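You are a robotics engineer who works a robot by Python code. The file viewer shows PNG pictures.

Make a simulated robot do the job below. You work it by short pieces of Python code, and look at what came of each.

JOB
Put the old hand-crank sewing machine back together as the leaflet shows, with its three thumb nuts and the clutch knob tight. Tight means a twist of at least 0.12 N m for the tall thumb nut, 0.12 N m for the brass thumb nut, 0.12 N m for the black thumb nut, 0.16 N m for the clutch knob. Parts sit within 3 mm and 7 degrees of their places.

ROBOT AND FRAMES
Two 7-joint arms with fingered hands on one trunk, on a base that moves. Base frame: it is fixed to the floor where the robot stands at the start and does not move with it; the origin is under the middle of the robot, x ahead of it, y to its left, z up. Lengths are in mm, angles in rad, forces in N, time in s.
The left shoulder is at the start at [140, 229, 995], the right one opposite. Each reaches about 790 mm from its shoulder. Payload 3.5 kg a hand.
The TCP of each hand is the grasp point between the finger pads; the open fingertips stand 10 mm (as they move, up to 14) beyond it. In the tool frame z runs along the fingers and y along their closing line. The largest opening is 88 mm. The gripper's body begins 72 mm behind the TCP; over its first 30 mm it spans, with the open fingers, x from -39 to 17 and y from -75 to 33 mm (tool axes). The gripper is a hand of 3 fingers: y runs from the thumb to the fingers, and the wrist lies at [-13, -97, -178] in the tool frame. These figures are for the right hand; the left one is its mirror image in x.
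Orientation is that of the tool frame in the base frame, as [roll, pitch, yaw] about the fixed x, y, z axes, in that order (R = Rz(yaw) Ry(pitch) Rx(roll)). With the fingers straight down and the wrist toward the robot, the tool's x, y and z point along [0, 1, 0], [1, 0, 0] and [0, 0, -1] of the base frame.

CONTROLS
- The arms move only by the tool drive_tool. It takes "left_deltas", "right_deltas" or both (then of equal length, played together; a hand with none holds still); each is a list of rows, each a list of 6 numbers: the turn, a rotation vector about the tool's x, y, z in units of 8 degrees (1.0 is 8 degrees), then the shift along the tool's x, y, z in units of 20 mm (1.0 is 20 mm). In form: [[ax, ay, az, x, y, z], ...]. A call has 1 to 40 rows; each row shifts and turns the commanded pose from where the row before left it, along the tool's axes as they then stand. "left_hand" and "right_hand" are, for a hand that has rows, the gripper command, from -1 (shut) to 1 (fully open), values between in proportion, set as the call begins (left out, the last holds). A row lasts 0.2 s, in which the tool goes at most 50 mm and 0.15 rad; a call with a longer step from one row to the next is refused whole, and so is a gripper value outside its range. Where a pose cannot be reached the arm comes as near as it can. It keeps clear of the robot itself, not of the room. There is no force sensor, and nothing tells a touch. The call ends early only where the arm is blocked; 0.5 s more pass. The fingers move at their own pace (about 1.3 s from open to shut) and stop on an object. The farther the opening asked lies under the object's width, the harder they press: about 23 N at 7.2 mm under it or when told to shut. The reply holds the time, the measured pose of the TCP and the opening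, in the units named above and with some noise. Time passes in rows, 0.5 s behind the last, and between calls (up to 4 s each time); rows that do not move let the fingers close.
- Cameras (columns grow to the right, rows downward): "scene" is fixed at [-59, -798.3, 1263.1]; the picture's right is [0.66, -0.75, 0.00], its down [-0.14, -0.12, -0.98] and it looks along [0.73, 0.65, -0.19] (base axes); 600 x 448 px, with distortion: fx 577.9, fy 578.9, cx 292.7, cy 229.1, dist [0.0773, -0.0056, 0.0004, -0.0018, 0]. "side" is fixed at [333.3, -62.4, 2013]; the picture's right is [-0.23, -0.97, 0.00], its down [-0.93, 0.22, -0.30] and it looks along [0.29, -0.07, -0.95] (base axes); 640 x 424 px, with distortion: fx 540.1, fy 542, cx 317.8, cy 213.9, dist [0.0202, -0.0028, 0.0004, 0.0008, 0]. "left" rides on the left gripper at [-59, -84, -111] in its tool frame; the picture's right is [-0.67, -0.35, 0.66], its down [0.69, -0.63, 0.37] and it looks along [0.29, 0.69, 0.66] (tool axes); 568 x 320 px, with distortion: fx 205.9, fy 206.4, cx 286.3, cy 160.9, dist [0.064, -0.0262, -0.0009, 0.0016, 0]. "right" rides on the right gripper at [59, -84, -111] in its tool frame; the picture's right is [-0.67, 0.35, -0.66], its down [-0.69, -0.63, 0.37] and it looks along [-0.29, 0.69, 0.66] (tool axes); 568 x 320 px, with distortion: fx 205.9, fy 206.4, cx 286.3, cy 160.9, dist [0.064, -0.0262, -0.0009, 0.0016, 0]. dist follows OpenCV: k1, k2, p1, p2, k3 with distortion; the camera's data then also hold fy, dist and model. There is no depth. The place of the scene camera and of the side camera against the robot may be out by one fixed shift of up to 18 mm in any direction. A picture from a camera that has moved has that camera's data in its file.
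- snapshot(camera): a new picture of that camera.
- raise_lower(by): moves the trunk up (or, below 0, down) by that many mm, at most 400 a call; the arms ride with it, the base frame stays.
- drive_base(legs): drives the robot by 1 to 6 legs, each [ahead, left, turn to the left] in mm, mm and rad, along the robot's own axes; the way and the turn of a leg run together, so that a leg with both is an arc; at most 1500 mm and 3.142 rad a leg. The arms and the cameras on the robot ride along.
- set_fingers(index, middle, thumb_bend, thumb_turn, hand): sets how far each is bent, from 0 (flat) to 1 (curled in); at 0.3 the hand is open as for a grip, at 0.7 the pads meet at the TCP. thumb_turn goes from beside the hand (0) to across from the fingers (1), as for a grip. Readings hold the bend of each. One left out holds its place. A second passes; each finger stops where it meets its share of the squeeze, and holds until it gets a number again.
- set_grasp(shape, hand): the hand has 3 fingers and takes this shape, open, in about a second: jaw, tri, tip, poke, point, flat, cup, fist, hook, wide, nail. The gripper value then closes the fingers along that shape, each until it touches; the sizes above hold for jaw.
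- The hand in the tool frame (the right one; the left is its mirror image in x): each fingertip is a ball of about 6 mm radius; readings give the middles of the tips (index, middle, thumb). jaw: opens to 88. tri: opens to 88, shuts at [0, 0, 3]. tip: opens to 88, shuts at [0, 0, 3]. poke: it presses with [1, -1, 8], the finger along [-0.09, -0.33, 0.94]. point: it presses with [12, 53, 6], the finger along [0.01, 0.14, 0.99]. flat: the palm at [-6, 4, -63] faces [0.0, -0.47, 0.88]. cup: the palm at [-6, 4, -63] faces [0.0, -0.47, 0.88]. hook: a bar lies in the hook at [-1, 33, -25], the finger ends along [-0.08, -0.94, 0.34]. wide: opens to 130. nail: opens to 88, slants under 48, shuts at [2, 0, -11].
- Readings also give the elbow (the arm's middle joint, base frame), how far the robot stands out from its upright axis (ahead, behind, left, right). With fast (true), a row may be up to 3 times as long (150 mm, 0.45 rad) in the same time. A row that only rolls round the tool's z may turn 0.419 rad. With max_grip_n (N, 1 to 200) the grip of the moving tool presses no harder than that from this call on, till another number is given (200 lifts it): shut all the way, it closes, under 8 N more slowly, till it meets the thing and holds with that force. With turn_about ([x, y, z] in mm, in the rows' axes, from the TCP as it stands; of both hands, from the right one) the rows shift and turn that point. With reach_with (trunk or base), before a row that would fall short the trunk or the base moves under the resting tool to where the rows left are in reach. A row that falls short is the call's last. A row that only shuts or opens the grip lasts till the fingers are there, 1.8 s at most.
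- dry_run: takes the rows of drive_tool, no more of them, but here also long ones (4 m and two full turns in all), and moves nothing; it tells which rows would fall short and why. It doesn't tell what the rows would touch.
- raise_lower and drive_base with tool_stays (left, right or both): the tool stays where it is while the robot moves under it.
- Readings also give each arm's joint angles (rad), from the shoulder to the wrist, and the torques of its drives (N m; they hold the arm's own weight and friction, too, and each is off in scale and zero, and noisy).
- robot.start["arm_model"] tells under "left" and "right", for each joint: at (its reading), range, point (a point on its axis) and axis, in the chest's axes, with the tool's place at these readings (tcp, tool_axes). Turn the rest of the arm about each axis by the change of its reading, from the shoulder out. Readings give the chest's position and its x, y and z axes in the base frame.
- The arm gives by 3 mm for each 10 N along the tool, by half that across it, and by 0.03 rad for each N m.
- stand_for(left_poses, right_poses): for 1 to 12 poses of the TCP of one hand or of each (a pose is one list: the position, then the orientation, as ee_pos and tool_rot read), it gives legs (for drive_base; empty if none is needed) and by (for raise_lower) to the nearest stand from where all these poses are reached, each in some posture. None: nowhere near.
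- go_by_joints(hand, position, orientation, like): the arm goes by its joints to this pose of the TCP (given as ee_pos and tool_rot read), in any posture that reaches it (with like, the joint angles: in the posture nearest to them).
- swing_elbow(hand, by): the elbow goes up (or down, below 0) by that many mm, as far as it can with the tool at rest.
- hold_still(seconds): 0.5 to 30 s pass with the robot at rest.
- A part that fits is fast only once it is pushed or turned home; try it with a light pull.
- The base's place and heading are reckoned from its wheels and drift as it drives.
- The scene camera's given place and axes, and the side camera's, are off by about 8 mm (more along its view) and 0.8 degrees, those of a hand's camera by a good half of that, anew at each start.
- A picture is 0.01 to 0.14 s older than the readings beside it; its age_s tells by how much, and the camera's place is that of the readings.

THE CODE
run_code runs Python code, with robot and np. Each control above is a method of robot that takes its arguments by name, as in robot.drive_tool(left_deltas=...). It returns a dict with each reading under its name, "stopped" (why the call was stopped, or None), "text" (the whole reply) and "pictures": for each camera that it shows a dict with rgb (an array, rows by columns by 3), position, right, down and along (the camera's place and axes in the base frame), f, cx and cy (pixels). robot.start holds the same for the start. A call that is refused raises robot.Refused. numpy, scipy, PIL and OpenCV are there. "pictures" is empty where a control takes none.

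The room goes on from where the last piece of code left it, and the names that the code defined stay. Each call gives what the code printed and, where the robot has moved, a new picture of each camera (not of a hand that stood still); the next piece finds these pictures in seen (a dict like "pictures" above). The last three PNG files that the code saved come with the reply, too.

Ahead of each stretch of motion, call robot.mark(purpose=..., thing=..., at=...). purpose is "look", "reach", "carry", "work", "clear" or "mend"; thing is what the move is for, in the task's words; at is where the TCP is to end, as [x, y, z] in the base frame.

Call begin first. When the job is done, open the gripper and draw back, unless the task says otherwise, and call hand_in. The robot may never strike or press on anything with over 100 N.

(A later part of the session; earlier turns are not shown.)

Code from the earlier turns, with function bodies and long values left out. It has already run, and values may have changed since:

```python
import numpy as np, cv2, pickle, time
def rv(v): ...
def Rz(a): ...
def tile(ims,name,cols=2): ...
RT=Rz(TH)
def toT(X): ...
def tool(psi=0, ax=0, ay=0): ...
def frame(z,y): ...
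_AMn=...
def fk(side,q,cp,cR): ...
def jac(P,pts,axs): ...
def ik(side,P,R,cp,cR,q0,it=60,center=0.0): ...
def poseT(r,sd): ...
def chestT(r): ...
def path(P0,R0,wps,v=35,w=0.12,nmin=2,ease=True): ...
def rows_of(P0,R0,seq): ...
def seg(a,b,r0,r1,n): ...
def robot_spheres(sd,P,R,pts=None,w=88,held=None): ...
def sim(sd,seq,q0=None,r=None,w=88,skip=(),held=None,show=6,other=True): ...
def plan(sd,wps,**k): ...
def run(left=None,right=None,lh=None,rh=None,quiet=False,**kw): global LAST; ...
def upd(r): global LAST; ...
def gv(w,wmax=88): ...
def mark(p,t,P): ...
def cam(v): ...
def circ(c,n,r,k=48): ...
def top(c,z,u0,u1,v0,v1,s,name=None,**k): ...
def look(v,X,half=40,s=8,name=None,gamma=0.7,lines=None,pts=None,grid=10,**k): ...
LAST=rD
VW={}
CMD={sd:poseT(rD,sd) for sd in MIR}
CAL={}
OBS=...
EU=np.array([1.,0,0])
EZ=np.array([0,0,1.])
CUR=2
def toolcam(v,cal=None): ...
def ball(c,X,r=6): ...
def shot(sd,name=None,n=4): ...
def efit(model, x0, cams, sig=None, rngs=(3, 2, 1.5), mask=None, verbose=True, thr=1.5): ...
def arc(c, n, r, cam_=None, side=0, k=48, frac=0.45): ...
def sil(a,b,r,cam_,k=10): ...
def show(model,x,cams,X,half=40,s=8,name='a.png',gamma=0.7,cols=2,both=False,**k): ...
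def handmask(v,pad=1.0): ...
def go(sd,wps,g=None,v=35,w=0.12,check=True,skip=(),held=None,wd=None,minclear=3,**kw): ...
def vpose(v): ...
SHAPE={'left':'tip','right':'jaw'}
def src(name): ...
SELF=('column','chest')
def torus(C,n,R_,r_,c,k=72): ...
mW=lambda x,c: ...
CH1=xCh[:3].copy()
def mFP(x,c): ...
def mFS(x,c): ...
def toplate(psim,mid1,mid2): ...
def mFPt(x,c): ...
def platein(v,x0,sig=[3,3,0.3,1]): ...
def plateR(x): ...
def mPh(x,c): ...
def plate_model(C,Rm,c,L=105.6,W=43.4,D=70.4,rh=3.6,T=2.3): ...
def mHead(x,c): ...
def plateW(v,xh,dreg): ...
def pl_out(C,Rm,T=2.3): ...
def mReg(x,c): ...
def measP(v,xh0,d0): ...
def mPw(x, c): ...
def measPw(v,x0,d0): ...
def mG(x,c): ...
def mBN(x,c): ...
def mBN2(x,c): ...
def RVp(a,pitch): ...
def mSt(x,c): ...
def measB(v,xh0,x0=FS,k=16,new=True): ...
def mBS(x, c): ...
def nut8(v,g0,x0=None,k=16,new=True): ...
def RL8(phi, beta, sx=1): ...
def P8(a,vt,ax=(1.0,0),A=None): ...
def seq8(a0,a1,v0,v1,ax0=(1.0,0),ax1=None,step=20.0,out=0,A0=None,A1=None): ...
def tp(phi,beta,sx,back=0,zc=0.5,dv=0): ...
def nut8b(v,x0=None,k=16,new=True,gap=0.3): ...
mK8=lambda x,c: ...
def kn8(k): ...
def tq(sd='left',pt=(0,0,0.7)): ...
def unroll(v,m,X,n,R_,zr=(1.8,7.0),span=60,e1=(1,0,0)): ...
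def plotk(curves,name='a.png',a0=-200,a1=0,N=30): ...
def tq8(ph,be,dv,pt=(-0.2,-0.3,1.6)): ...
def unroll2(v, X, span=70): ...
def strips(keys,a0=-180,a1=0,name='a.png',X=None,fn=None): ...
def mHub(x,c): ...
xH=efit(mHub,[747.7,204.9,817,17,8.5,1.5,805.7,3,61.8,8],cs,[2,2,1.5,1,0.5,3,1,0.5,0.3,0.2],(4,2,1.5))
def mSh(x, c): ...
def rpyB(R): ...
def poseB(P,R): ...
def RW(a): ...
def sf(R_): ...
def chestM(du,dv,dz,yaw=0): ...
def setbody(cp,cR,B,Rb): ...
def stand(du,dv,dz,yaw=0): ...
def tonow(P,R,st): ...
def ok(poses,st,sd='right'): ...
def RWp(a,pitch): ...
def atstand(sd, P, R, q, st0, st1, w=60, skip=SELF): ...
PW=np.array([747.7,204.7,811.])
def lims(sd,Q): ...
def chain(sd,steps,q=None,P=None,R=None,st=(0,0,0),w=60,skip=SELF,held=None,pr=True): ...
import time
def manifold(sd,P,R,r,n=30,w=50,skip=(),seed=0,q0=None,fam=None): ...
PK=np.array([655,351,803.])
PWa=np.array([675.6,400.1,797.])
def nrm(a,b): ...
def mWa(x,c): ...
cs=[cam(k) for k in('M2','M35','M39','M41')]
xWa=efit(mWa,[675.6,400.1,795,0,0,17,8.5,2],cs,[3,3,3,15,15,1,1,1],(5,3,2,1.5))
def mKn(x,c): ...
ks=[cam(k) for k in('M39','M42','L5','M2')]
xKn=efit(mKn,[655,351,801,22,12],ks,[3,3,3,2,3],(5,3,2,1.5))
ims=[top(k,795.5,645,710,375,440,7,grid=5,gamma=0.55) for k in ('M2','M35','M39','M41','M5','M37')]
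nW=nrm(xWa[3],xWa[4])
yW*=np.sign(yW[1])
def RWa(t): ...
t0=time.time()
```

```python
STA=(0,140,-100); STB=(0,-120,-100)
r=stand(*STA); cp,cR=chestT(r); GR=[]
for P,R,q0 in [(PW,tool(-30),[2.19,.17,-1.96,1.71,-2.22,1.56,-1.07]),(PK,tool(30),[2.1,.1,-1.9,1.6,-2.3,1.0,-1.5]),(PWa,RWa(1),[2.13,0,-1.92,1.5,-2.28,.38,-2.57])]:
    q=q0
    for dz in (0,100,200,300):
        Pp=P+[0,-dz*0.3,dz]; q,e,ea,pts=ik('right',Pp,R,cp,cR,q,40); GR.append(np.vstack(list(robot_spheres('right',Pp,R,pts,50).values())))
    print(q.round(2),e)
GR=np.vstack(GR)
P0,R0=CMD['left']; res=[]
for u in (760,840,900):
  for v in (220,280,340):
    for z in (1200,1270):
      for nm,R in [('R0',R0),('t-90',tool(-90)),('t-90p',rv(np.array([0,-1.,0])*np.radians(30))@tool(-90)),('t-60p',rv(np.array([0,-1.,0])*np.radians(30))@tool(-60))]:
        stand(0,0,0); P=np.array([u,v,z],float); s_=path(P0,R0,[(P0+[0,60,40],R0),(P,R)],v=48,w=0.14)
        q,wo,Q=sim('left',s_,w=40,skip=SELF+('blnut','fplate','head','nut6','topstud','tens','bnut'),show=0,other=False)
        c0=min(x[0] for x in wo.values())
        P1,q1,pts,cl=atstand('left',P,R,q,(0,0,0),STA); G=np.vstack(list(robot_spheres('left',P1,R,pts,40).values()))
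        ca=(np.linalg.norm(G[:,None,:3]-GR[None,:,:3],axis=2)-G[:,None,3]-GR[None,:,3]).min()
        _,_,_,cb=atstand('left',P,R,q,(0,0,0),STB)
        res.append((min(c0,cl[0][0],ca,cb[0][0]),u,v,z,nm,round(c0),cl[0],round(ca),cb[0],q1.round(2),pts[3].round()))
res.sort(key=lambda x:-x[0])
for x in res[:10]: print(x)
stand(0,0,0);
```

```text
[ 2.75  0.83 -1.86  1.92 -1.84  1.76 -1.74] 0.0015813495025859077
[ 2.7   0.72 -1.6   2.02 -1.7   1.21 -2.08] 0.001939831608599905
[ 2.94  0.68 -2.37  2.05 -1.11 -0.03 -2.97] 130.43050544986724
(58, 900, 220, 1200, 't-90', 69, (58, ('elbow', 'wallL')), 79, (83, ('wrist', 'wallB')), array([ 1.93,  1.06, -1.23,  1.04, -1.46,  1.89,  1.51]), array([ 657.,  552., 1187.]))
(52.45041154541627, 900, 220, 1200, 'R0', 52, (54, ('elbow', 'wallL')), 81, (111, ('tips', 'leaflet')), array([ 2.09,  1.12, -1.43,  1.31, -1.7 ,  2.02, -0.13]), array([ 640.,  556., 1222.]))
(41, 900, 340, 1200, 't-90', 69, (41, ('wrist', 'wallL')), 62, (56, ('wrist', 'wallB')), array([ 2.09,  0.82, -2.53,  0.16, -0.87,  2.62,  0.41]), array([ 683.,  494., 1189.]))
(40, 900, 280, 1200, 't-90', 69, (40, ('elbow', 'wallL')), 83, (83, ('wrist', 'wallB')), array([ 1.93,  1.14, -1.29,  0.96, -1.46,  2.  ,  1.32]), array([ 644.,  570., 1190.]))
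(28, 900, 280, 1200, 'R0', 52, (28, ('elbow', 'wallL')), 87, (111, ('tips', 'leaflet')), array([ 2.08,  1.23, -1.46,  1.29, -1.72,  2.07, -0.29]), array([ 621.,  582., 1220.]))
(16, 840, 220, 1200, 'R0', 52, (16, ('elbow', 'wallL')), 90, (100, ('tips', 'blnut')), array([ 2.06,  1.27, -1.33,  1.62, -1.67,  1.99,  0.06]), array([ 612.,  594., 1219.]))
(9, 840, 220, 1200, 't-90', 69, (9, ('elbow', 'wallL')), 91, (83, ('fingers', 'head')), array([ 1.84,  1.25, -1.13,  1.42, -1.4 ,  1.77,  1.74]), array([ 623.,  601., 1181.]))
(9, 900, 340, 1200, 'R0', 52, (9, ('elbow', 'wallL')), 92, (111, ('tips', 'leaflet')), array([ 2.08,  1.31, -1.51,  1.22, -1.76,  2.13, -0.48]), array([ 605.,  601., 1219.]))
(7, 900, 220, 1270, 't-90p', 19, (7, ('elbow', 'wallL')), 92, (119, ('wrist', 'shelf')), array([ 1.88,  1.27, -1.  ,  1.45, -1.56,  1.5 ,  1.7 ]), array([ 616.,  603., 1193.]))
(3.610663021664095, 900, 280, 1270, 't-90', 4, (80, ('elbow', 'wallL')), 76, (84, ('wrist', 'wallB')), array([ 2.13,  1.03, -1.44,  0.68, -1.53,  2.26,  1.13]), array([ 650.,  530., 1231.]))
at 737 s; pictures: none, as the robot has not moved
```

```python
def nulltrace(sd,P,R,q,r,sg,n=60,ds=0.08):
    cp,cR=chestT(r); rg=_AMn[sd]['rng']; q=np.array(q,float); out=[]; prev=None
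    for i in range(n):
        p,A,pts,axs=fk(sd,q,cp,cR); J=jac(p,pts,axs).copy(); J[:3]/=250; nv=np.linalg.svd(J)[2][-1]
        out.append((q.copy(),pts[3].copy(),np.minimum(q-rg[:,0],rg[:,1]-q).min()))
        if prev is None:
            dz=fk(sd,q+nv*1e-3,cp,cR)[2][3][2]-pts[3][2]; nv*=np.sign(dz)*sg
        else: nv*=np.sign(nv@prev)
        prev=nv; qn=q+nv*ds
        if (qn<rg[:,0]+.05).any() or (qn>rg[:,1]-.05).any(): break
        q,e,ea,_=ik(sd,P,R,cp,cR,qn,10)
    return out
for P,R,nm in [((820,300,1200),tool(-90),'t-90'),((820,300,1200),R0,'R0'),((800,300,1230),rv(np.array([0,-1.,0])*np.radians(40))@tool(-60),'p')]:
    stand(0,0,0); P=np.array(P,float); s_=path(P0,R0,[(P0+[0,60,40],R0),(P,R)],v=48,w=0.14)
    q,wo,Q=sim('left',s_,w=40,skip=SELF,show=2,other=False)
    for sg in (1,-1):
        o=nulltrace('left',P,R,q,LAST,sg); print(nm,sg,[(tuple(x[1].round().astype(int).tolist()),round(x[2],2)) for x in o[::6]+o[-1:]],o[-1][0].round(2))
```

```text
left 16 rows ikerr 0.1 q [ 1.74  1.27 -1.25  1.21 -1.39  1.92  1.42] elbow [ 569.  472. 1293.] | tips/blnut 41@0, fingers/blnut 44@0
t-90 1 [((569, 472, 1293), np.float64(0.94)), ((559, 466, 1323), np.float64(0.97)), ((552, 453, 1353), np.float64(0.61)), ((548, 432, 1382), np.float64(0.27)), ((547, 418, 1395), np.float64(0.1))] [ 2.39  1.14 -2.46  1.2  -0.57  1.65  1.11]
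t-90 -1 [((569, 472, 1293), np.float64(0.94)), ((581, 471, 1262), np.float64(0.79)), ((594, 463, 1232), np.float64(0.6)), ((608, 449, 1207), np.float64(0.39)), ((618, 434, 1190), np.float64(0.15)), ((621, 430, 1186), np.float64(0.07))] [ 1.32  0.9  -0.18  1.19 -2.68  2.79  1.04]
left 8 rows ikerr 0.0 q [ 1.92  1.34 -1.42  1.49 -1.68  2.04 -0.22] elbow [ 547.  476. 1324.] | tips/blnut 39@0, fingers/blnut 42@0
R0 1 [((547, 476, 1324), np.float64(0.83)), ((535, 467, 1355), np.float64(0.81)), ((524, 451, 1386), np.float64(0.47)), ((516, 425, 1417), np.float64(0.14)), ((514, 419, 1422), np.float64(0.09))] [ 2.57  1.17 -2.48  1.48 -0.99  1.59 -0.35]
R0 -1 [((547, 476, 1324), np.float64(0.83)), ((561, 479, 1292), np.float64(0.65)), ((575, 476, 1262), np.float64(0.43)), ((588, 469, 1237), np.float64(0.19)), ((593, 465, 1228), np.float64(0.07))] [ 1.42  1.12 -0.55  1.47 -2.61  2.8  -0.62]
left 18 rows ikerr 0.1 q [ 1.35  1.81 -0.89  2.07 -1.47  0.68  2.46] elbow [ 424.  550. 1288.] | tips/blnut 41@0, fingers/blnut 45@0
p 1 [((424, 550, 1288), np.float64(0.44)), ((420, 547, 1299), np.float64(0.43)), ((417, 545, 1307), np.float64(0.42)), ((415, 542, 1315), np.float64(0.43)), ((411, 539, 1326), np.float64(0.27)), ((409, 535, 1334), np.float64(0.09))] [ 2.79  1.79 -2.47  2.07 -1.3   0.49  2.39]
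p -1 [((424, 550, 1288), np.float64(0.44)), ((431, 553, 1271), np.float64(0.45)), ((449, 556, 1234), np.float64(0.47)), ((479, 549, 1181), np.float64(0.47)), ((514, 525, 1133), np.float64(0.47)), ((548, 490, 1096), np.float64(0.47)), ((576, 450, 1073), np.float64(0.22)), ((588, 429, 1066), np.float64(0.08))] [ 0.92  0.7   0.37  2.05 -2.78  2.21  1.77]
at 737 s; pictures: none, as the robot has not moved
```

```python
stand(0,0,0); SHAPE['left']='tip'
LP=np.array([895,185,1210.])
s_=path(P0,R0,[(P0+[0,60,40],R0),(LP,tool(-90))],v=40,w=0.12); qL,wo,Q=sim('left',s_,w=40,skip=SELF,show=5,other=False)
for st in (STA,STB,(0,-160,-100)):
    P1,q1,pts,cl=atstand('left',LP,tool(-90),qL,(0,0,0),st); print(st,P1,q1.round(2),pts[3].round(),cl)
# held wheel spheres in the tool frame (pinch at the rim plane); tool(-30): handle at +u
Rt=tool(-30); hd=Rt.T@EU
HW=np.vstack([np.c_[circ([0,0,5],EZ,62,24)[:-1],np.full(24,8.)],seg([*(hd[:2]*60),-3],[*(hd[:2]*60),-45],8,8.5,5),[[0,0,14,17]]])
q,P,R,st=chain('right',[[((690,-330,1230),tool(-30)),((690,-130,1260),tool(-30))],STA,[((735,150,1100),tool(-30)),(PW+[0,0,110],tool(-30)),(PW,tool(-30))]],skip=SELF+('wheel','whandle'),w=50)
qpick=q
print('carry')
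q,P,R,st=chain('right',[[(PW+[0,0,100],tool(-30)),((735,170,1100),tool(-30)),((740,20,1210),tool(-30))],STB,[((750,-380,1190),RWp(30,60)@Rz(-30)),((780,-440,1080),RWp(30,15)),((786.7,-400,1024.5),RW(30))]],q=q,P=P,R=R,st=st,skip=SELF+('wheel','whandle'),w=34,held=HW)
stand(0,0,0);
```

```text
left 18 rows ikerr 0.0 q [ 1.87  0.8  -1.3   0.69 -1.48  1.97  1.37] elbow [ 642.  346. 1300.] | tips/blnut 38@0, fingers/blnut 42@0, tips/fplate 45@0, fingers/fplate 47@0, tips/head 48@0
(0, 140, -100) [ 895.  325. 1110.] [ 1.95  1.02 -1.21  1.07 -1.46  1.85  1.61] [ 663.  538. 1191.] [(72, ('elbow', 'wallL')), (80, ('fore', 'wallL'))]
(0, -120, -100) [ 895.   65. 1110.] [ 1.95  1.02 -1.21  1.07 -1.46  1.85  1.61] [ 663.  278. 1191.] [(88, ('wrist', 'wallB')), (96, ('fore', 'wallB'))]
(0, -160, -100) [ 895.   25. 1110.] [ 1.95  1.02 -1.21  1.07 -1.46  1.85  1.61] [ 663.  238. 1191.] [(87, ('fingers', 'nut6')), (88, ('wrist', 'wallB'))]
right 12 rows ikerr 0.0 q [ 2.24  1.18 -1.31  2.06 -2.33  2.36 -2.23] elbow [ 529. -367. 1390.] | wrist/shelf 95@11, fore/shelf 103@11, flange/shelf 110@11, cam/shelf 137@11
     lims [0.73 0.6  1.07 0.35 0.53 0.5  0.42] maxstep 0.13 chest 168
  stand (0, 140, -100) [ 690.   10. 1160.] [ 2.42  1.24 -1.27  2.17 -2.32  2.48 -2.23] elb [ 561. -233. 1288.] [(92, ('fingers', 'nut6')), (92, ('tips', 'nut6'))]
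right 17 rows ikerr 0.2 q [ 1.8   0.32 -1.62  1.79 -2.82  2.11 -1.47] elbow [ 698.  -26. 1085.] | elbow/head -4@16, fore/head 4@16, upper/head 4@16, elbow/fplate 7@16
     lims [0.55 0.72 0.94 0.38 0.04 0.38 0.81] maxstep 0.12 chest 174
carry
right 17 rows ikerr 0.0 q [ 2.55  1.15 -1.43  1.86 -2.31  2.41 -2.39] elbow [ 560. -205. 1313.] | elbow/head 2@0, held/table 9@0, fore/head 10@0, upper/head 10@0
     lims [0.42 0.74 0.96 0.65 0.06 0.45 0.61] maxstep 0.09 chest 186
  stand (0, -120, -100) [ 740. -240. 1210.] [ 2.55  1.15 -1.43  1.86 -2.31  2.41 -2.39] elb [ 560. -465. 1313.] [(89, ('wrist', 'shelf')), (97, ('fore', 'shelf'))]
right 25 rows ikerr 0.2 q [ 1.49  1.51 -1.3   1.33 -1.12  2.13 -1.88] elbow [ 538. -587. 1134.] | held/shaft 26@24, tips/shaft 51@24, wrist/shelf 52@8, fingers/shaft 56@24
     lims [0.42 1.02 0.96 0.66 0.55 0.11 0.62] maxstep 0.16 chest 277
at 737 s; pictures: none, as the robot has not moved
```

```python
SHAPE['right']='jaw'; stand(0,0,0)
sl=plan('left',[(CMD['left'][0]+[0,60,40],CMD['left'][1]),(LP,tool(-90))],v=40,w=0.12)
sr=plan('right',[((690,-330,1230),tool(-30)),((690,-130,1260),tool(-30))],v=21)
print(len(sl),len(sr)); n=max(len(sl),len(sr)); sl+=[sl[-1]]*(n-len(sl)); sr+=[sr[-1]]*(n-len(sr))
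d=robot.dry_run(left_deltas=rows_of(*CMD['left'],sl),right_deltas=rows_of(*CMD['right'],sr)); print(d['text'][:600])
if 'every row is in reach' in d['text'] and 'fall short' not in d['text']:
    mark('reach','hand wheel',PW); run(left=sl,right=sr)
```

```text
18 16
every row is in reach
left fingertips at the last pose, as now bent (base frame): [[895.0, -142.0, 1208.0], [913.0, -118.0, 1251.0], [913.0, -92.0, 1209.0]]
right fingertips at the last pose, as now bent (base frame): [[642.0, -380.0, 1260.0], [632.0, -390.0, 1259.0], [573.0, -309.0, 1261.0]]
NOTE ["left joints allow a turn about the tool's z of: [0.175, -1.047]", "right joints allow a turn about the tool's z of: [5.061, -1.047]"]
left P [ 892.2  183.4 1212. ] err [-2.8 -1.6  2. ] rot [ 0.4 -0.1 -0.3] w 40.3 q [ 1.87  0.84 -1.27  0.79 -1.48  1.94  1.44] elb [ 643.  357. 1302.] stop None
right P [ 687.2 -131.2 1263.9] err [-2.8 -1.2  3.9] rot [ 0.4 -0.1 -0. ] w 87.4 q [ 2.24  1.2  -1.27  2.08 -2.35  2.41 -2.26] elb [ 527. -367. 1388.] stop None
at 742 s; pictures: scene, right, left, side
```

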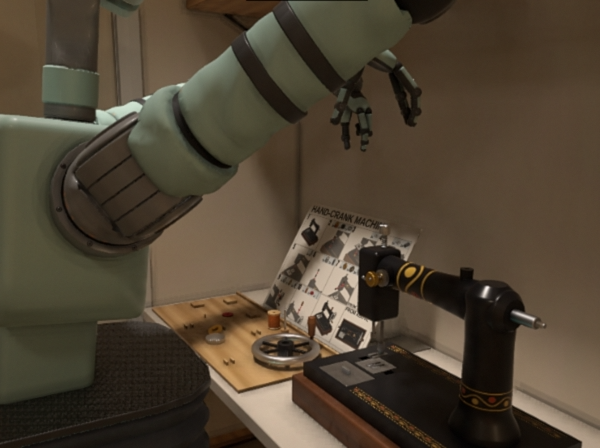

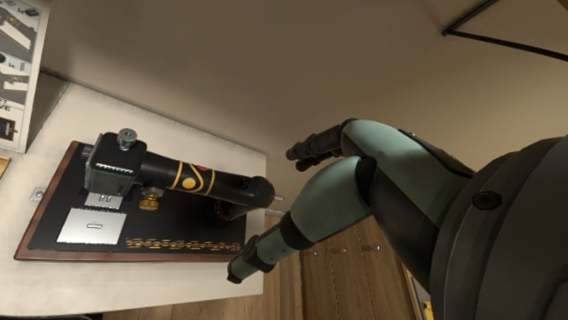

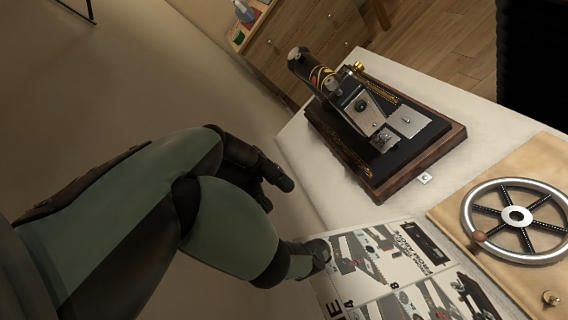

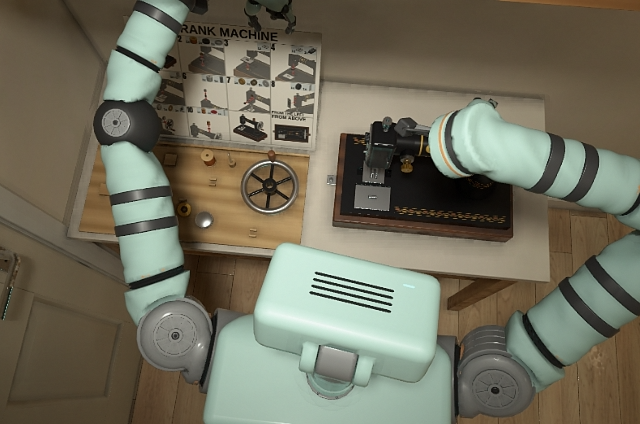

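```python
shot('right','R6'); shot('left','L126'); shot('scene','C30'); shot('side','S11')
def sync():
    for sd in ('left','right'): CMD[sd]=poseT(LAST,sd)
    cp,cR=chestT(LAST); x,y,h=LAST['robot x, y, heading']; B=toT([x,y,0]); Rb=RT.T@Rz(np.degrees(h)); setbody(cp,cR,B,Rb)
    print('base',B.round(1),'head %.2f'%(np.degrees(h)+19),'chest',cp.round(1),'pitch %.1f'%np.degrees(np.arcsin(-cR[2,0])))
    for sd in ('left','right'): print(sd,CMD[sd][0].round(1),np.round(LAST[sd+'_joint angles'],2),toT(LAST[sd+'_elbow']).round(),LAST[sd+'_width'])
r=upd(robot.drive_base(legs=[[0,140,0]])); CUR+=1; print(r['text'].split('clock')[0]); sync()
r=upd(robot.raise_lower(by=-100)); print(r['text'].split('clock')[0]); sync()
```

```text
R6 ee-cmd [-2.8 -1.2  3.9] cam-cmd [-2.8 -2.4  4.9] rot [ 0.35 -0.13  0.05]
L126 ee-cmd [-2.8 -1.6  2. ] cam-cmd [-2.9 -2.1 -0.2] rot [ 0.35 -0.1  -0.31]

base [304.5 179.6   0. ] head -1.57 chest [ 308.   182.2 1185.1] pitch 5.9
left [ 894.9  328.6 1212.1] [ 1.87  0.83 -1.27  0.79 -1.48  1.94  1.44] [ 642.  500. 1299.] 40.3
right [ 691.5   15.4 1264.2] [ 2.24  1.2  -1.27  2.08 -2.35  2.41 -2.26] [ 531. -226. 1389.] 87.4

base [304.6 179.3   0. ] head -1.57 chest [ 344.8  179.4 1079.7] pitch 13.2
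left [ 891.4  326.  1113.9] [ 1.97  1.03 -1.2   1.1  -1.46  1.87  1.64] [ 663.  545. 1190.] 40.3
right [ 687.3   12.4 1164.7] [ 2.64  1.28 -1.5   2.15 -2.11  2.29 -2.14] [ 526. -228. 1309.] 87.4
at 745 s; pictures: scene, right, left, side
```

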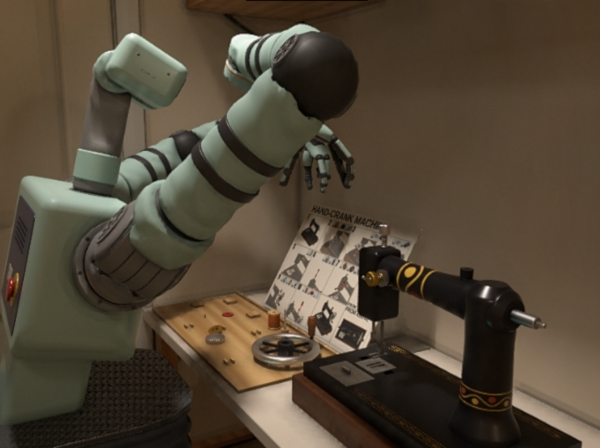

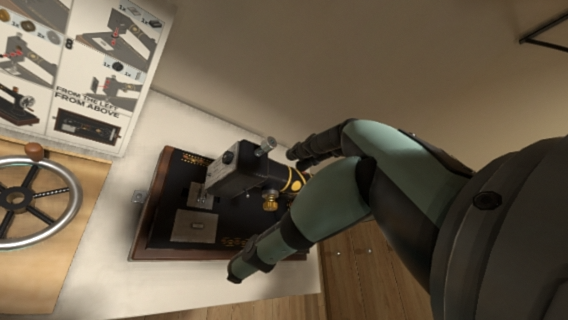

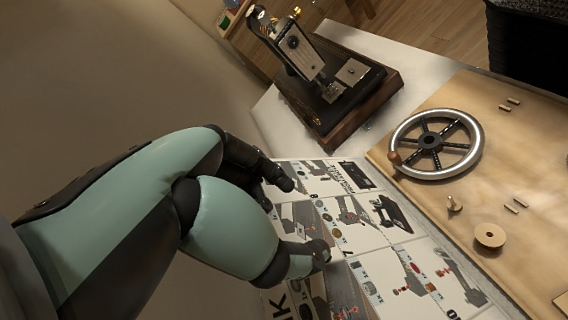

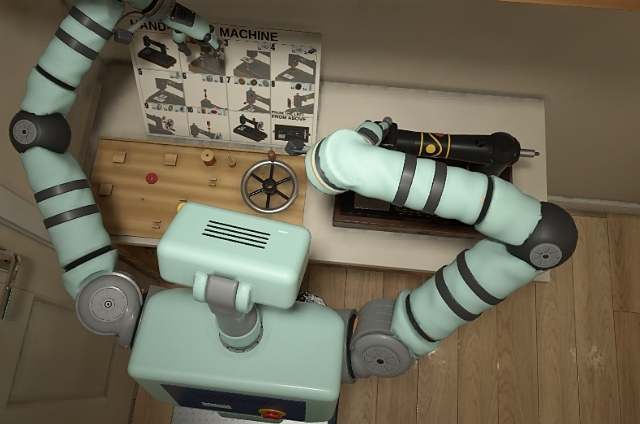

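```python
shot('right','R7'); shot('left','L127')
print(CAL); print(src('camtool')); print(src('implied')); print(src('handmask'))
import types
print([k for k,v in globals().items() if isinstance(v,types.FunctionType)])
```

```text
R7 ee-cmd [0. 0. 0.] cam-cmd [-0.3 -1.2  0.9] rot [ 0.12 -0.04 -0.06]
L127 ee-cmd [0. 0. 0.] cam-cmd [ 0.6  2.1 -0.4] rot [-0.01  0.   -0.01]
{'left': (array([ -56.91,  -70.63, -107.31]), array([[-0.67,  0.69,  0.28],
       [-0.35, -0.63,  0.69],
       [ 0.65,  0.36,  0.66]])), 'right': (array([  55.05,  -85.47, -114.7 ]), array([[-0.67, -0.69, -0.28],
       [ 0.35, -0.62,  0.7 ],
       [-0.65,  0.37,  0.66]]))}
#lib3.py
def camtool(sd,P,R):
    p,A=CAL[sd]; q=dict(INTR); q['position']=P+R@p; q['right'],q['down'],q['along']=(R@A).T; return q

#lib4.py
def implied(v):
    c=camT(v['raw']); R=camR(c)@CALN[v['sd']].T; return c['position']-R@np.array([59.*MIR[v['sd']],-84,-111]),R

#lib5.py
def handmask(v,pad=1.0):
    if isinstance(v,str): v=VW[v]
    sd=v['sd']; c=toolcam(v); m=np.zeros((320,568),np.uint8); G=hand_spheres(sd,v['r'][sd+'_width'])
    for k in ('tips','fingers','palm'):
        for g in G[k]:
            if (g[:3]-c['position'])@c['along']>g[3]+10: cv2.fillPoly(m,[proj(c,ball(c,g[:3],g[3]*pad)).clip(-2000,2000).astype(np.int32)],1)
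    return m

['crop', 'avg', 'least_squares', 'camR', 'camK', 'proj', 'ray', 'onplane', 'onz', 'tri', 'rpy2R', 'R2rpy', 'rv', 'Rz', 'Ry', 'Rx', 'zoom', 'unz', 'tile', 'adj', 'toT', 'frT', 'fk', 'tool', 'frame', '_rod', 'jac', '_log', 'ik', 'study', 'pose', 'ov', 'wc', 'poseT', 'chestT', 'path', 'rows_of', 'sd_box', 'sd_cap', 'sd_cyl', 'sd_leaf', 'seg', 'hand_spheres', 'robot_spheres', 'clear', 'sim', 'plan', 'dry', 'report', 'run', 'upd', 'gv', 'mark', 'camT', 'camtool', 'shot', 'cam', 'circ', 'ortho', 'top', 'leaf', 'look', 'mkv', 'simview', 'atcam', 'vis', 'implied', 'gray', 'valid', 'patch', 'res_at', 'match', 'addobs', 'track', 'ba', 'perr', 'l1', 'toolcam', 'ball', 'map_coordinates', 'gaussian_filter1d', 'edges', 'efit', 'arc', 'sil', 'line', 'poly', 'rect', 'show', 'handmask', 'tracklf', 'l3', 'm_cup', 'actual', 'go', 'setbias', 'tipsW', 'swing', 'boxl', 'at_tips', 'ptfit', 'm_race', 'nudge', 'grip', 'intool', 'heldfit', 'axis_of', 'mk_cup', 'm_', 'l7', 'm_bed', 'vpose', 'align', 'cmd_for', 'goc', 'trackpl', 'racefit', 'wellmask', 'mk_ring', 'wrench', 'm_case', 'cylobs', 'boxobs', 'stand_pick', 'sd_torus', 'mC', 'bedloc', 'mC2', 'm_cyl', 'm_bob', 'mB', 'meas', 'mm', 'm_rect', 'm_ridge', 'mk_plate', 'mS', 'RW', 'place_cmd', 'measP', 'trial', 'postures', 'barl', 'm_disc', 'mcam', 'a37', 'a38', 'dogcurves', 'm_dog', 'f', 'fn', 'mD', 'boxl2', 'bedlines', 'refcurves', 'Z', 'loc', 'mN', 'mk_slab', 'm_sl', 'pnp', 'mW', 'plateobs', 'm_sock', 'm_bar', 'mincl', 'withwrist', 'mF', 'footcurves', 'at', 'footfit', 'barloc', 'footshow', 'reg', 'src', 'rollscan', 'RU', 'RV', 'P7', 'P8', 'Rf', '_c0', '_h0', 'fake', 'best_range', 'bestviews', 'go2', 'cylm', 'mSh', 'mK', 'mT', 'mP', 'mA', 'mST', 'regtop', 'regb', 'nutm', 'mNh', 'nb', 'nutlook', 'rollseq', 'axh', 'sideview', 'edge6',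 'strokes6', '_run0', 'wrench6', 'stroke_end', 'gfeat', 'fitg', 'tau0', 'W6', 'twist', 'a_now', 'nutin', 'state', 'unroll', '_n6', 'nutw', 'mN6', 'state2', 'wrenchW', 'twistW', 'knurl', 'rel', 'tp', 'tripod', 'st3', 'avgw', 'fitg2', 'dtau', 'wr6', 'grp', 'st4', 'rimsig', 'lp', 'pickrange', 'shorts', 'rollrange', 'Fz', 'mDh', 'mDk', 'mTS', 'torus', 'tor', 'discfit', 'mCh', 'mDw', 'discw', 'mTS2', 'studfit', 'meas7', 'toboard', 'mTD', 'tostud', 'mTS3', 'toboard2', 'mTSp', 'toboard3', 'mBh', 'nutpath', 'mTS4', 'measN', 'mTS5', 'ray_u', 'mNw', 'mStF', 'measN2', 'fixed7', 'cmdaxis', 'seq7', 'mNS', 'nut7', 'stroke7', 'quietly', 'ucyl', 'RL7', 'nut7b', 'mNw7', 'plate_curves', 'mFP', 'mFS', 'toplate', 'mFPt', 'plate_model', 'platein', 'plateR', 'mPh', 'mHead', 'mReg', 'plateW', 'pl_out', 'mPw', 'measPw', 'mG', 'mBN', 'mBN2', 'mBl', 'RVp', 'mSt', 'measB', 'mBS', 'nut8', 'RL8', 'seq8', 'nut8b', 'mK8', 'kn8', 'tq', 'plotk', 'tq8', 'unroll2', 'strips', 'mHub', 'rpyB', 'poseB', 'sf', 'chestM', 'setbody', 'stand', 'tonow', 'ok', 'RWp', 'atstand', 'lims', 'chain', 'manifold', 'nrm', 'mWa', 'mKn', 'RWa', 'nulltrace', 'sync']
at 745 s; pictures: none, as the robot has not moved
```

```python
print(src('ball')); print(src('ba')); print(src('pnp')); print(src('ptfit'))
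def tipover(vn,half=28,s=8,cal=None):
    v=VW[vn]; c=toolcam(v,cal); T=np.array(v['r'][v['sd']+'_fingertips']); o=[]
    for i,t in enumerate(T):
        o.append(look(c,t,half,s,None,0.5,[ball(c,t,6.0 if i<2 else 6.8)]))
    return o
lj=[k for k,v in VW.items() if v['sd']=='left' and v['r']['left_width']>85 and v['r']['left_shape']=='jaw']; print(lj)
a=tipover('R7'); b=[x[:,::-1] for x in tipover(lj[-1])]
tile([a[0],a[2],b[0],b[2]],'a.png',4)
```

```text
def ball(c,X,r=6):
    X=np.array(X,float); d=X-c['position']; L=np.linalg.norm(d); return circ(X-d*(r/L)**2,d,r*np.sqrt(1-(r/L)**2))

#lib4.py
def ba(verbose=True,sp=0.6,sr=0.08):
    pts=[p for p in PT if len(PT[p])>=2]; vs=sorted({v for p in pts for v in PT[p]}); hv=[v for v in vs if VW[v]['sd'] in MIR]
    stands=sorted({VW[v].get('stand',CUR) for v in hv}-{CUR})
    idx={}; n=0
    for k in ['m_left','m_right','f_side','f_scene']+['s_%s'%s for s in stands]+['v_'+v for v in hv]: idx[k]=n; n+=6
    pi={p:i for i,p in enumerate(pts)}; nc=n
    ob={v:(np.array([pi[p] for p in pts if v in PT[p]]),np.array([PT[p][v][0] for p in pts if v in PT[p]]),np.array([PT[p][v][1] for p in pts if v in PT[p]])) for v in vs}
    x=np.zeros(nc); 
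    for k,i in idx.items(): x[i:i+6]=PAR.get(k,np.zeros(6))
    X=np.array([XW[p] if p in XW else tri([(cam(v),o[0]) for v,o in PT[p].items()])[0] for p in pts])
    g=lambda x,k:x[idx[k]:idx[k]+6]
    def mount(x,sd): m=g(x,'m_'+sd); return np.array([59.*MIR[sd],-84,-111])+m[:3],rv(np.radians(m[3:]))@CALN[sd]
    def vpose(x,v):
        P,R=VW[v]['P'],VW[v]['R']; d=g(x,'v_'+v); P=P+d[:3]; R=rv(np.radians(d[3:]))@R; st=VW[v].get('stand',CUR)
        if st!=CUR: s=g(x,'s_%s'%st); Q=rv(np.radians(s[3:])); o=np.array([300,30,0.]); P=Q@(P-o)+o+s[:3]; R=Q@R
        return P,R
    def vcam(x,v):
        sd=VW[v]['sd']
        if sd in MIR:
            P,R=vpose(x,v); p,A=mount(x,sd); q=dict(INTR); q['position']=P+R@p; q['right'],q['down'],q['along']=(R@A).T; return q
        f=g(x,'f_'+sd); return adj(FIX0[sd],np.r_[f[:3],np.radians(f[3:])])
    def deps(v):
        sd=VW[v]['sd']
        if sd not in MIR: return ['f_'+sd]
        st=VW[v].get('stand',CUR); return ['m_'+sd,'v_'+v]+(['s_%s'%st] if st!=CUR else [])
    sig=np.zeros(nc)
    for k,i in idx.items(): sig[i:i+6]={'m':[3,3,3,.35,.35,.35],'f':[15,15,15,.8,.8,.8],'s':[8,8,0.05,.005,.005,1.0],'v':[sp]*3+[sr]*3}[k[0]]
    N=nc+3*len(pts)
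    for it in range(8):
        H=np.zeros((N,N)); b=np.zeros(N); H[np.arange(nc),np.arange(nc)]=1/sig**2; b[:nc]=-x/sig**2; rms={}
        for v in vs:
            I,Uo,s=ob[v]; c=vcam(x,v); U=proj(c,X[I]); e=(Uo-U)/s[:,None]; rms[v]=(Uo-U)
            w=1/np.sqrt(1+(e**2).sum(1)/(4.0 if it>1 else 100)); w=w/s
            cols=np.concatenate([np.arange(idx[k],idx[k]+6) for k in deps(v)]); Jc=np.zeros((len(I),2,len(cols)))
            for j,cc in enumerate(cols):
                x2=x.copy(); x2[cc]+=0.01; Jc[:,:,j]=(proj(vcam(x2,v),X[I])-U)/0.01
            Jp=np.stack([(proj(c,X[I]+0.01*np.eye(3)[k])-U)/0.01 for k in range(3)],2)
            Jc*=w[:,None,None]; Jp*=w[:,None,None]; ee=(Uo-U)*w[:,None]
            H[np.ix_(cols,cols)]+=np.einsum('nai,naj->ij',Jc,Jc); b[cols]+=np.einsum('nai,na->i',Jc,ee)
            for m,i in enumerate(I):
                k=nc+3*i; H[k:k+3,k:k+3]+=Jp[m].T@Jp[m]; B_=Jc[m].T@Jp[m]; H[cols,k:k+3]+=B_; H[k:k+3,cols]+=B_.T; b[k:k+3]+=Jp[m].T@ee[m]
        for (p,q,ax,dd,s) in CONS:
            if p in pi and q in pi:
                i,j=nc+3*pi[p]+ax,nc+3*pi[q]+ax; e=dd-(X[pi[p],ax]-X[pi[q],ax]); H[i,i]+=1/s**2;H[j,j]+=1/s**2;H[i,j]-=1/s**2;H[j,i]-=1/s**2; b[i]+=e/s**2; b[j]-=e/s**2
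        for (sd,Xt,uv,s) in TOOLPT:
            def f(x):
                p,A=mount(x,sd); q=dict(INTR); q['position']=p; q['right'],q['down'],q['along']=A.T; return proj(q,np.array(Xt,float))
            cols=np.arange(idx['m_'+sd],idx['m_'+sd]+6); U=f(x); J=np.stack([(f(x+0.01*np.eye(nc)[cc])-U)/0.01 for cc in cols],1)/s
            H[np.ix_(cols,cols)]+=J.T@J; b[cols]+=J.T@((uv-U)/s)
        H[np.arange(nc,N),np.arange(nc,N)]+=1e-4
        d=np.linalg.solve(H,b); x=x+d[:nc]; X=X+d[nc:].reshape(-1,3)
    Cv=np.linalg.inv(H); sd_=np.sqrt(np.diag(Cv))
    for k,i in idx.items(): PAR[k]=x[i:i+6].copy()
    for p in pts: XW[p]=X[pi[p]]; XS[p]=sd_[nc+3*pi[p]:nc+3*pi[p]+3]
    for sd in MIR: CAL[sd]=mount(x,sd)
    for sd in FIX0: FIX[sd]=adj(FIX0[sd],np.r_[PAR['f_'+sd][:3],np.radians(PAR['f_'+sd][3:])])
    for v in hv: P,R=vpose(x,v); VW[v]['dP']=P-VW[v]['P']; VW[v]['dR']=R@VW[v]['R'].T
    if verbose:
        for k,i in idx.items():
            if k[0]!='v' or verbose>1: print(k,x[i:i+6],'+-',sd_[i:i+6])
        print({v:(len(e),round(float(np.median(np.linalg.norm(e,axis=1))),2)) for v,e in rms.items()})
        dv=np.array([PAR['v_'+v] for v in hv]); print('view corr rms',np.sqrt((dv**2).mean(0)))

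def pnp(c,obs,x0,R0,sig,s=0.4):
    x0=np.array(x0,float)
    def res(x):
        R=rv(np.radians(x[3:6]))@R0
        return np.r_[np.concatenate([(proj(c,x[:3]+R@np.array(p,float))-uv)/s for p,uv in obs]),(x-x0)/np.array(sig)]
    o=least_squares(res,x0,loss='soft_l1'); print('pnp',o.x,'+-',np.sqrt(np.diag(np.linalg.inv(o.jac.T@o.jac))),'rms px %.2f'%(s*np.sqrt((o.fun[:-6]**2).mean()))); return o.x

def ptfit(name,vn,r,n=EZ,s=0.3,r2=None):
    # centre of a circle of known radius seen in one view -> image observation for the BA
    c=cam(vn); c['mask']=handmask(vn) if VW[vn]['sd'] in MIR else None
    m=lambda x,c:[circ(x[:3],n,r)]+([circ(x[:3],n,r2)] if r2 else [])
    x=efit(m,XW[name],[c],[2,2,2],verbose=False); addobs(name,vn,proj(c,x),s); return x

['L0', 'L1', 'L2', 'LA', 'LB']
at 745 s; pictures: a.png
```

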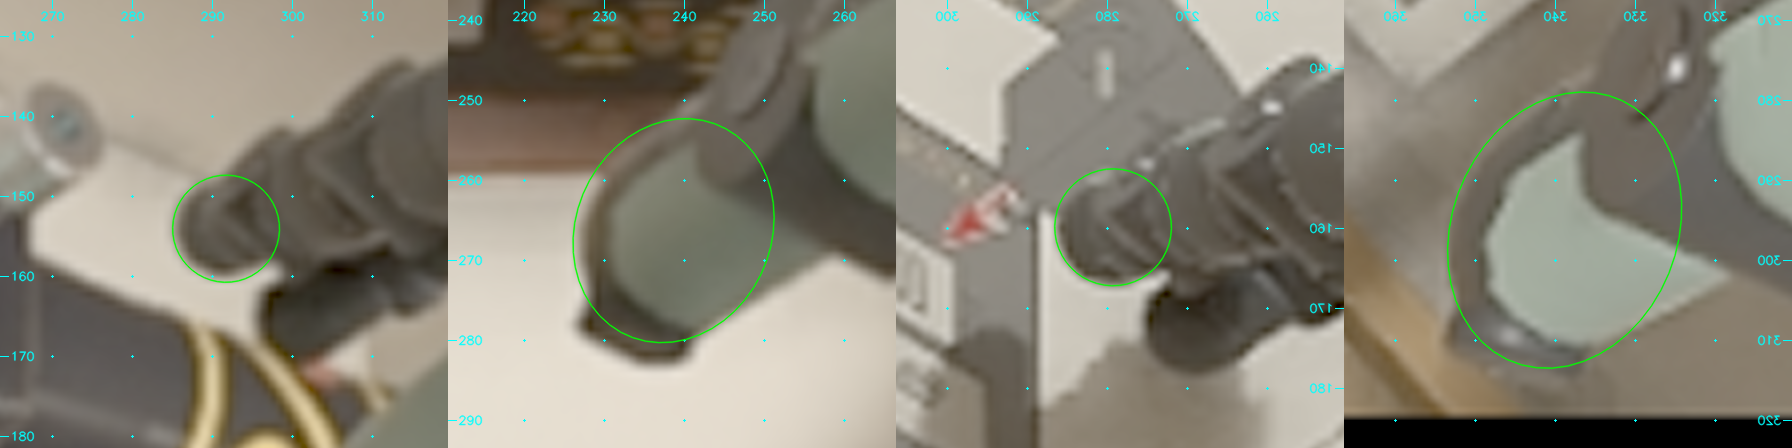

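```python
print(xH)
for k in ('L126','L127','R7'):
    c=cam(k); c['mask']=handmask(k)
    x=efit(mW,[xH[0],xH[1],xH[6],xH[8],xH[9]],[c],[6,6,0.5,.05,.05],(6,4,2,1.5)); 
c=cam('R7'); a=look(c,PW,70,4,lines=mW(x,c)); c=cam('L127'); b=look(c,PW,70,4,lines=mW(x,c)); tile([a,b],'a.png')
SHAPE['right']='tip'
for wps in ([((720,130,1100),tool(-30)),(PW+[0,0,130],tool(-30)),(PW+[0,0,45],tool(-30))],[((680,150,1130),tool(-30)),(PW+[-20,0,150],tool(-30)),(PW+[0,0,45],tool(-30))]):
    s_=plan('right',wps,v=35); q,wo,Q=sim('right',s_,w=50,skip=SELF+('wheel','whandle'),show=5); print(lims('right',Q))
    cp,cR=chestT(LAST); print([tuple(fk('right',q_,cp,cR)[2][3].round().astype(int).tolist()) for q_ in Q[::2]])
    q,wo,Q=sim('right',path(*s_[-1],[(PW,tool(-30))],v=10),q0=q,w=50,skip=SELF+('wheel','whandle'),show=5)
SHAPE['right']='jaw'
```

```text
[747.75 204.65 817.5   16.98   8.35  -0.13 805.39   3.83  62.09   7.99]
fit [746.82 210.03 805.47  62.1    7.98] +- [0.46 0.27 0.48 0.05 0.05] n 97 med px 0.49
fit [746.31 207.68 805.34  62.09   7.98] +- [0.4  0.4  0.48 0.05 0.05] n 112 med px 0.41
fit [752.26 202.67 805.43  62.09   7.99] +- [0.38 0.51 0.49 0.05 0.05] n 67 med px 0.47
right 13 rows ikerr 0.0 q [ 2.03  0.38 -1.69  1.85 -2.54  1.96 -1.36] elbow [ 692.  -17. 1152.] | elbow/nut6 42@12, elbow/head 46@12, fore/nut6 50@12, upper/nut6 50@12, fore/head 50@12
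[0.36 0.78 0.88 0.39 0.33 0.6  0.92]
[(542, -212, 1311), (586, -154, 1312), (618, -108, 1297), (648, -66, 1265), (670, -35, 1223), (685, -24, 1181), (692, -17, 1152)]
right 6 rows ikerr 0.1 q [ 1.94  0.32 -1.74  1.81 -2.6   1.92 -1.3 ] elbow [ 695.  -11. 1120.] | tips/table 14@5, elbow/head 19@5, fingers/table 19@5, fore/head 27@5, upper/head 27@5
right 14 rows ikerr 0.0 q [ 2.03  0.37 -1.69  1.85 -2.53  1.95 -1.35] elbow [ 691.  -17. 1154.] | elbow/nut6 43@13, elbow/head 48@13, fore/nut6 51@13, upper/nut6 51@13, fore/head 52@13
[0.34 0.78 0.87 0.39 0.34 0.58 0.92]
[(540, -209, 1315), (574, -139, 1328), (596, -93, 1322), (626, -61, 1294), (657, -37, 1249), (677, -26, 1205), (689, -18, 1164)]
right 6 rows ikerr 0.1 q [ 1.95  0.32 -1.75  1.81 -2.59  1.91 -1.29] elbow [ 695.  -10. 1122.] | tips/table 14@5, fingers/table 19@5, elbow/head 21@5, elbow/nut6 28@5, fore/head 29@5
at 745 s; pictures: a.png
```

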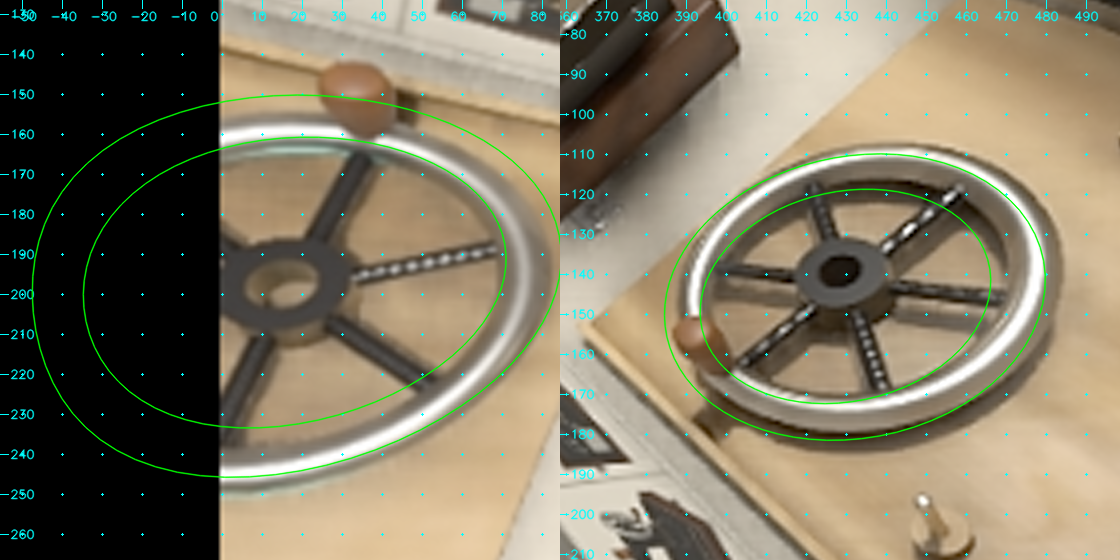

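```python
SHAPE['right']='tip'
wps=[((700,140,1110),tool(-30)),(PW+[-5,0,140],tool(-30)),(PW+[0,0,45],tool(-30))]
o=nulltrace('right',*CMD['right'],LAST['right_joint angles'],LAST,1)
for q0,el,lm in o[::4]:
    s_=plan('right',wps+[(PW,tool(-30))],v=30); q,wo,Q=sim('right',s_,q0=q0,w=50,skip=SELF+('wheel','whandle','table'),show=2); print('   from',el.round(),round(lm,2),lims('right',Q))
s_=plan('right',wps,v=35); q,wo,Q=sim('right',s_,w=50,skip=SELF+('wheel','whandle'),show=0)
o=nulltrace('right',*s_[-1],q,LAST,1)
for q0,el,lm in o[::4]:
    q,wo,Q=sim('right',path(*s_[-1],[(PW,tool(-30))],v=10),q0=q0,w=50,skip=SELF+('wheel','whandle','table'),show=2); print('   hover',el.round(),round(lm,2))
SHAPE['right']='jaw'
```

```text
right 17 rows ikerr 0.2 q [ 1.94  0.32 -1.75  1.81 -2.6   1.92 -1.3 ] elbow [ 695.  -10. 1121.] | elbow/head 20@16, elbow/nut6 28@16
   from [ 525. -229. 1309.] 0.32 [0.35 0.72 0.82 0.38 0.26 0.59 0.92]
right 17 rows ikerr 0.2 q [ 2.07  0.29 -1.86  1.81 -2.42  1.74 -1.16] elbow [ 687.    8. 1153.] | elbow/head 51@16, elbow/nut6 52@16
   from [ 508. -224. 1324.] 0.19 [0.2  0.69 0.7  0.38 0.44 0.75 0.98]
right 6 rows ikerr 0.1 q [ 1.94  0.32 -1.75  1.81 -2.6   1.92 -1.3 ] elbow [ 695.  -10. 1121.] | elbow/head 20@5, elbow/nut6 28@5
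   hover [ 691.  -17. 1153.] 0.33
right 6 rows ikerr 0.1 q [ 2.06  0.29 -1.85  1.81 -2.43  1.75 -1.17] elbow [ 688.    7. 1151.] | elbow/head 49@5, elbow/nut6 51@5
   hover [ 681.   -2. 1183.] 0.5
right 6 rows ikerr 0.1 q [ 2.18  0.25 -1.97  1.81 -2.26  1.57 -1.05] elbow [ 675.   28. 1180.] | fingers/lip 53@5, tips/lip 57@5
   hover [ 667.   17. 1212.] 0.65
right 6 rows ikerr 0.1 q [ 2.3   0.19 -2.08  1.8  -2.1   1.38 -0.95] elbow [ 658.   53. 1205.] | fingers/lip 53@5, tips/lip 57@5
   hover [ 647.   40. 1238.] 0.54
right 6 rows ikerr 0.2 q [ 2.42  0.11 -2.19  1.8  -1.92  1.19 -0.88] elbow [ 635.   81. 1226.] | fingers/lip 53@5, tips/lip 57@5
   hover [ 623.   66. 1258.] 0.43
right 6 rows ikerr 0.2 q [ 2.54  0.01 -2.29  1.79 -1.74  0.99 -0.82] elbow [ 608.  111. 1239.] | fingers/lip 53@5, tips/lip 57@5
   hover [ 596.   94. 1272.] 0.32
right 6 rows ikerr 0.2 q [ 2.65 -0.1  -2.39  1.79 -1.54  0.8  -0.8 ] elbow [ 576.  141. 1245.] | fingers/lip 53@5, tips/lip 57@5
   hover [ 566.  123. 1279.] 0.22
right 6 rows ikerr 0.2 q [ 2.76 -0.22 -2.47  1.78 -1.29  0.62 -0.85] elbow [ 545.  169. 1243.] | fingers/lip 53@5, tips/lip 57@5
   hover [ 537.  148. 1277.] 0.13
right 6 rows ikerr 0.2 q [ 2.84 -0.31 -2.53  1.78 -1.05  0.5  -0.96] elbow [ 520.  188. 1235.] | fingers/lip 53@5, tips/lip 57@5
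   hover [ 512.  170. 1271.] 0.05
at 745 s; pictures: none, as the robot has not moved
```

```python
mark('reach','hand wheel',PW)
upd(robot.set_grasp(shape='tip',hand='right')); SHAPE['right']='tip'
upd(robot.swing_elbow(hand='right',by=16)); print(np.round(LAST['right_joint angles'],2),toT(LAST['right_elbow']).round())
CMD['right']=(poseT(LAST,'right')[0],CMD['right'][1])
go('right',wps,g=gv(50),v=35,skip=SELF+('wheel','whandle'),wd=50); shot('right','R8');
```

```text
[ 2.77  1.28 -1.65  2.15 -2.01  2.15 -2.08] [ 510. -226. 1323.]
right 13 rows ikerr 0.0 q [ 2.14  0.36 -1.79  1.85 -2.38  1.8  -1.24] elbow [ 684.   -4. 1180.] | tips/table 59@12, fingers/table 64@12, elbow/nut6 67@12, elbow/head 74@12
NOTE ["right joints allow a turn about the tool's z of: [4.712, -1.745]"]
right P [745.5 204.4 855.7] err [-2.2 -0.3 -0.3] rot [-0.2  0.1 -0.1] w 48.8 q [ 2.13  0.36 -1.76  1.88 -2.4   1.85 -1.24] elb [ 685.   -7. 1178.] stop None
R8 ee-cmd [-2.2 -0.3 -0.3] cam-cmd [-2.9  0.8  1.9] rot [-0.07  0.06 -0.17]
at 750 s; pictures: scene, right, side
```

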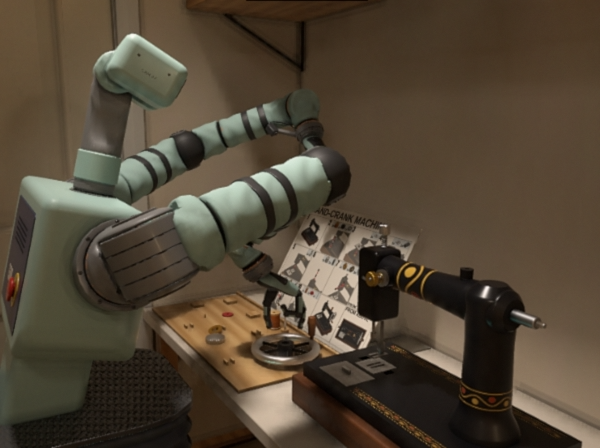

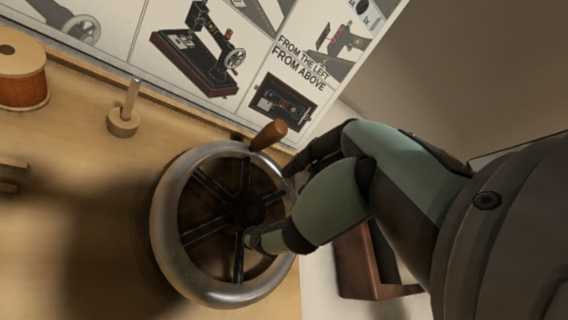

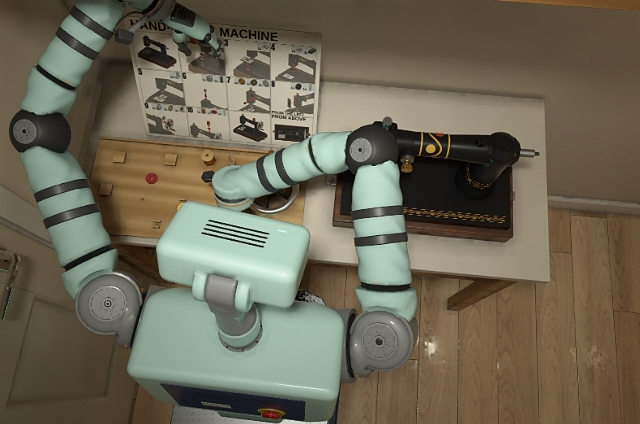

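```python
shot('right','R8',n=10)
def mWt(x,c,parts='tsh'):
    # wheel in the tool frame: x[:3] centre of the rim plane, tilt x[3:5], x[5] angle of the handle's spoke; top face toward -z
    Q=rv(np.radians([x[3],x[4],0])); n=Q@EZ; C=np.array(x[:3]); o=[]
    if 't' in parts: o+=torus(C,n,62.09,7.99,c)
    if 's' in parts:
        for k in range(6):
            a=np.radians(x[5]+60*k); e=Q@np.array([np.cos(a),np.sin(a),0]); o+=sil(C+e*22,C+e*50,3.83,c,10)
    if 'h' in parts: o+=[circ(C-n*12.1,n,16.98,48),circ(C-n*12.1,n,8.35,32)]
    return o
P,R=vpose('R8'); x0=np.r_[R.T@(np.array([747.75,204.65,805.4])-P),0,0,0]; hd=R.T@EU; x0[5]=np.degrees(np.arctan2(hd[1],hd[0])); print(x0)
c=toolcam('R8'); c['mask']=handmask('R8',1.15)
c2=dict(c); c2['f32']=255*(c['f32']/255)**0.55
x=efit(mWt,x0,[c2],[4,4,3,.4,.4,2],(5,3,2,1.5)); xW8=x
show(mWt,x,[c],x[:3],95,4.6,'a.png',0.45,both=True); print('world',P+R@x[:3], LAST['right_fingertips'])
```

```text
R8 ee-cmd [-2.2 -0.3 -0.3] cam-cmd [-2.9  0.8  1.9] rot [-0.07  0.06 -0.17]
[ 1.14  2.43 51.38  0.    0.   59.83]
fit [-1.64  2.18 51.26 -0.04  0.33 59.16] +- [0.11 0.11 0.23 0.22 0.25 0.19] n 280 med px 0.13
world [746.14 202.37 805.53] [[-0.6, 29.8, 2.5], [-7.1, -2.8, -39.3], [-1.3, -31.3, 3.0]]
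at 750 s; pictures: a.png
```

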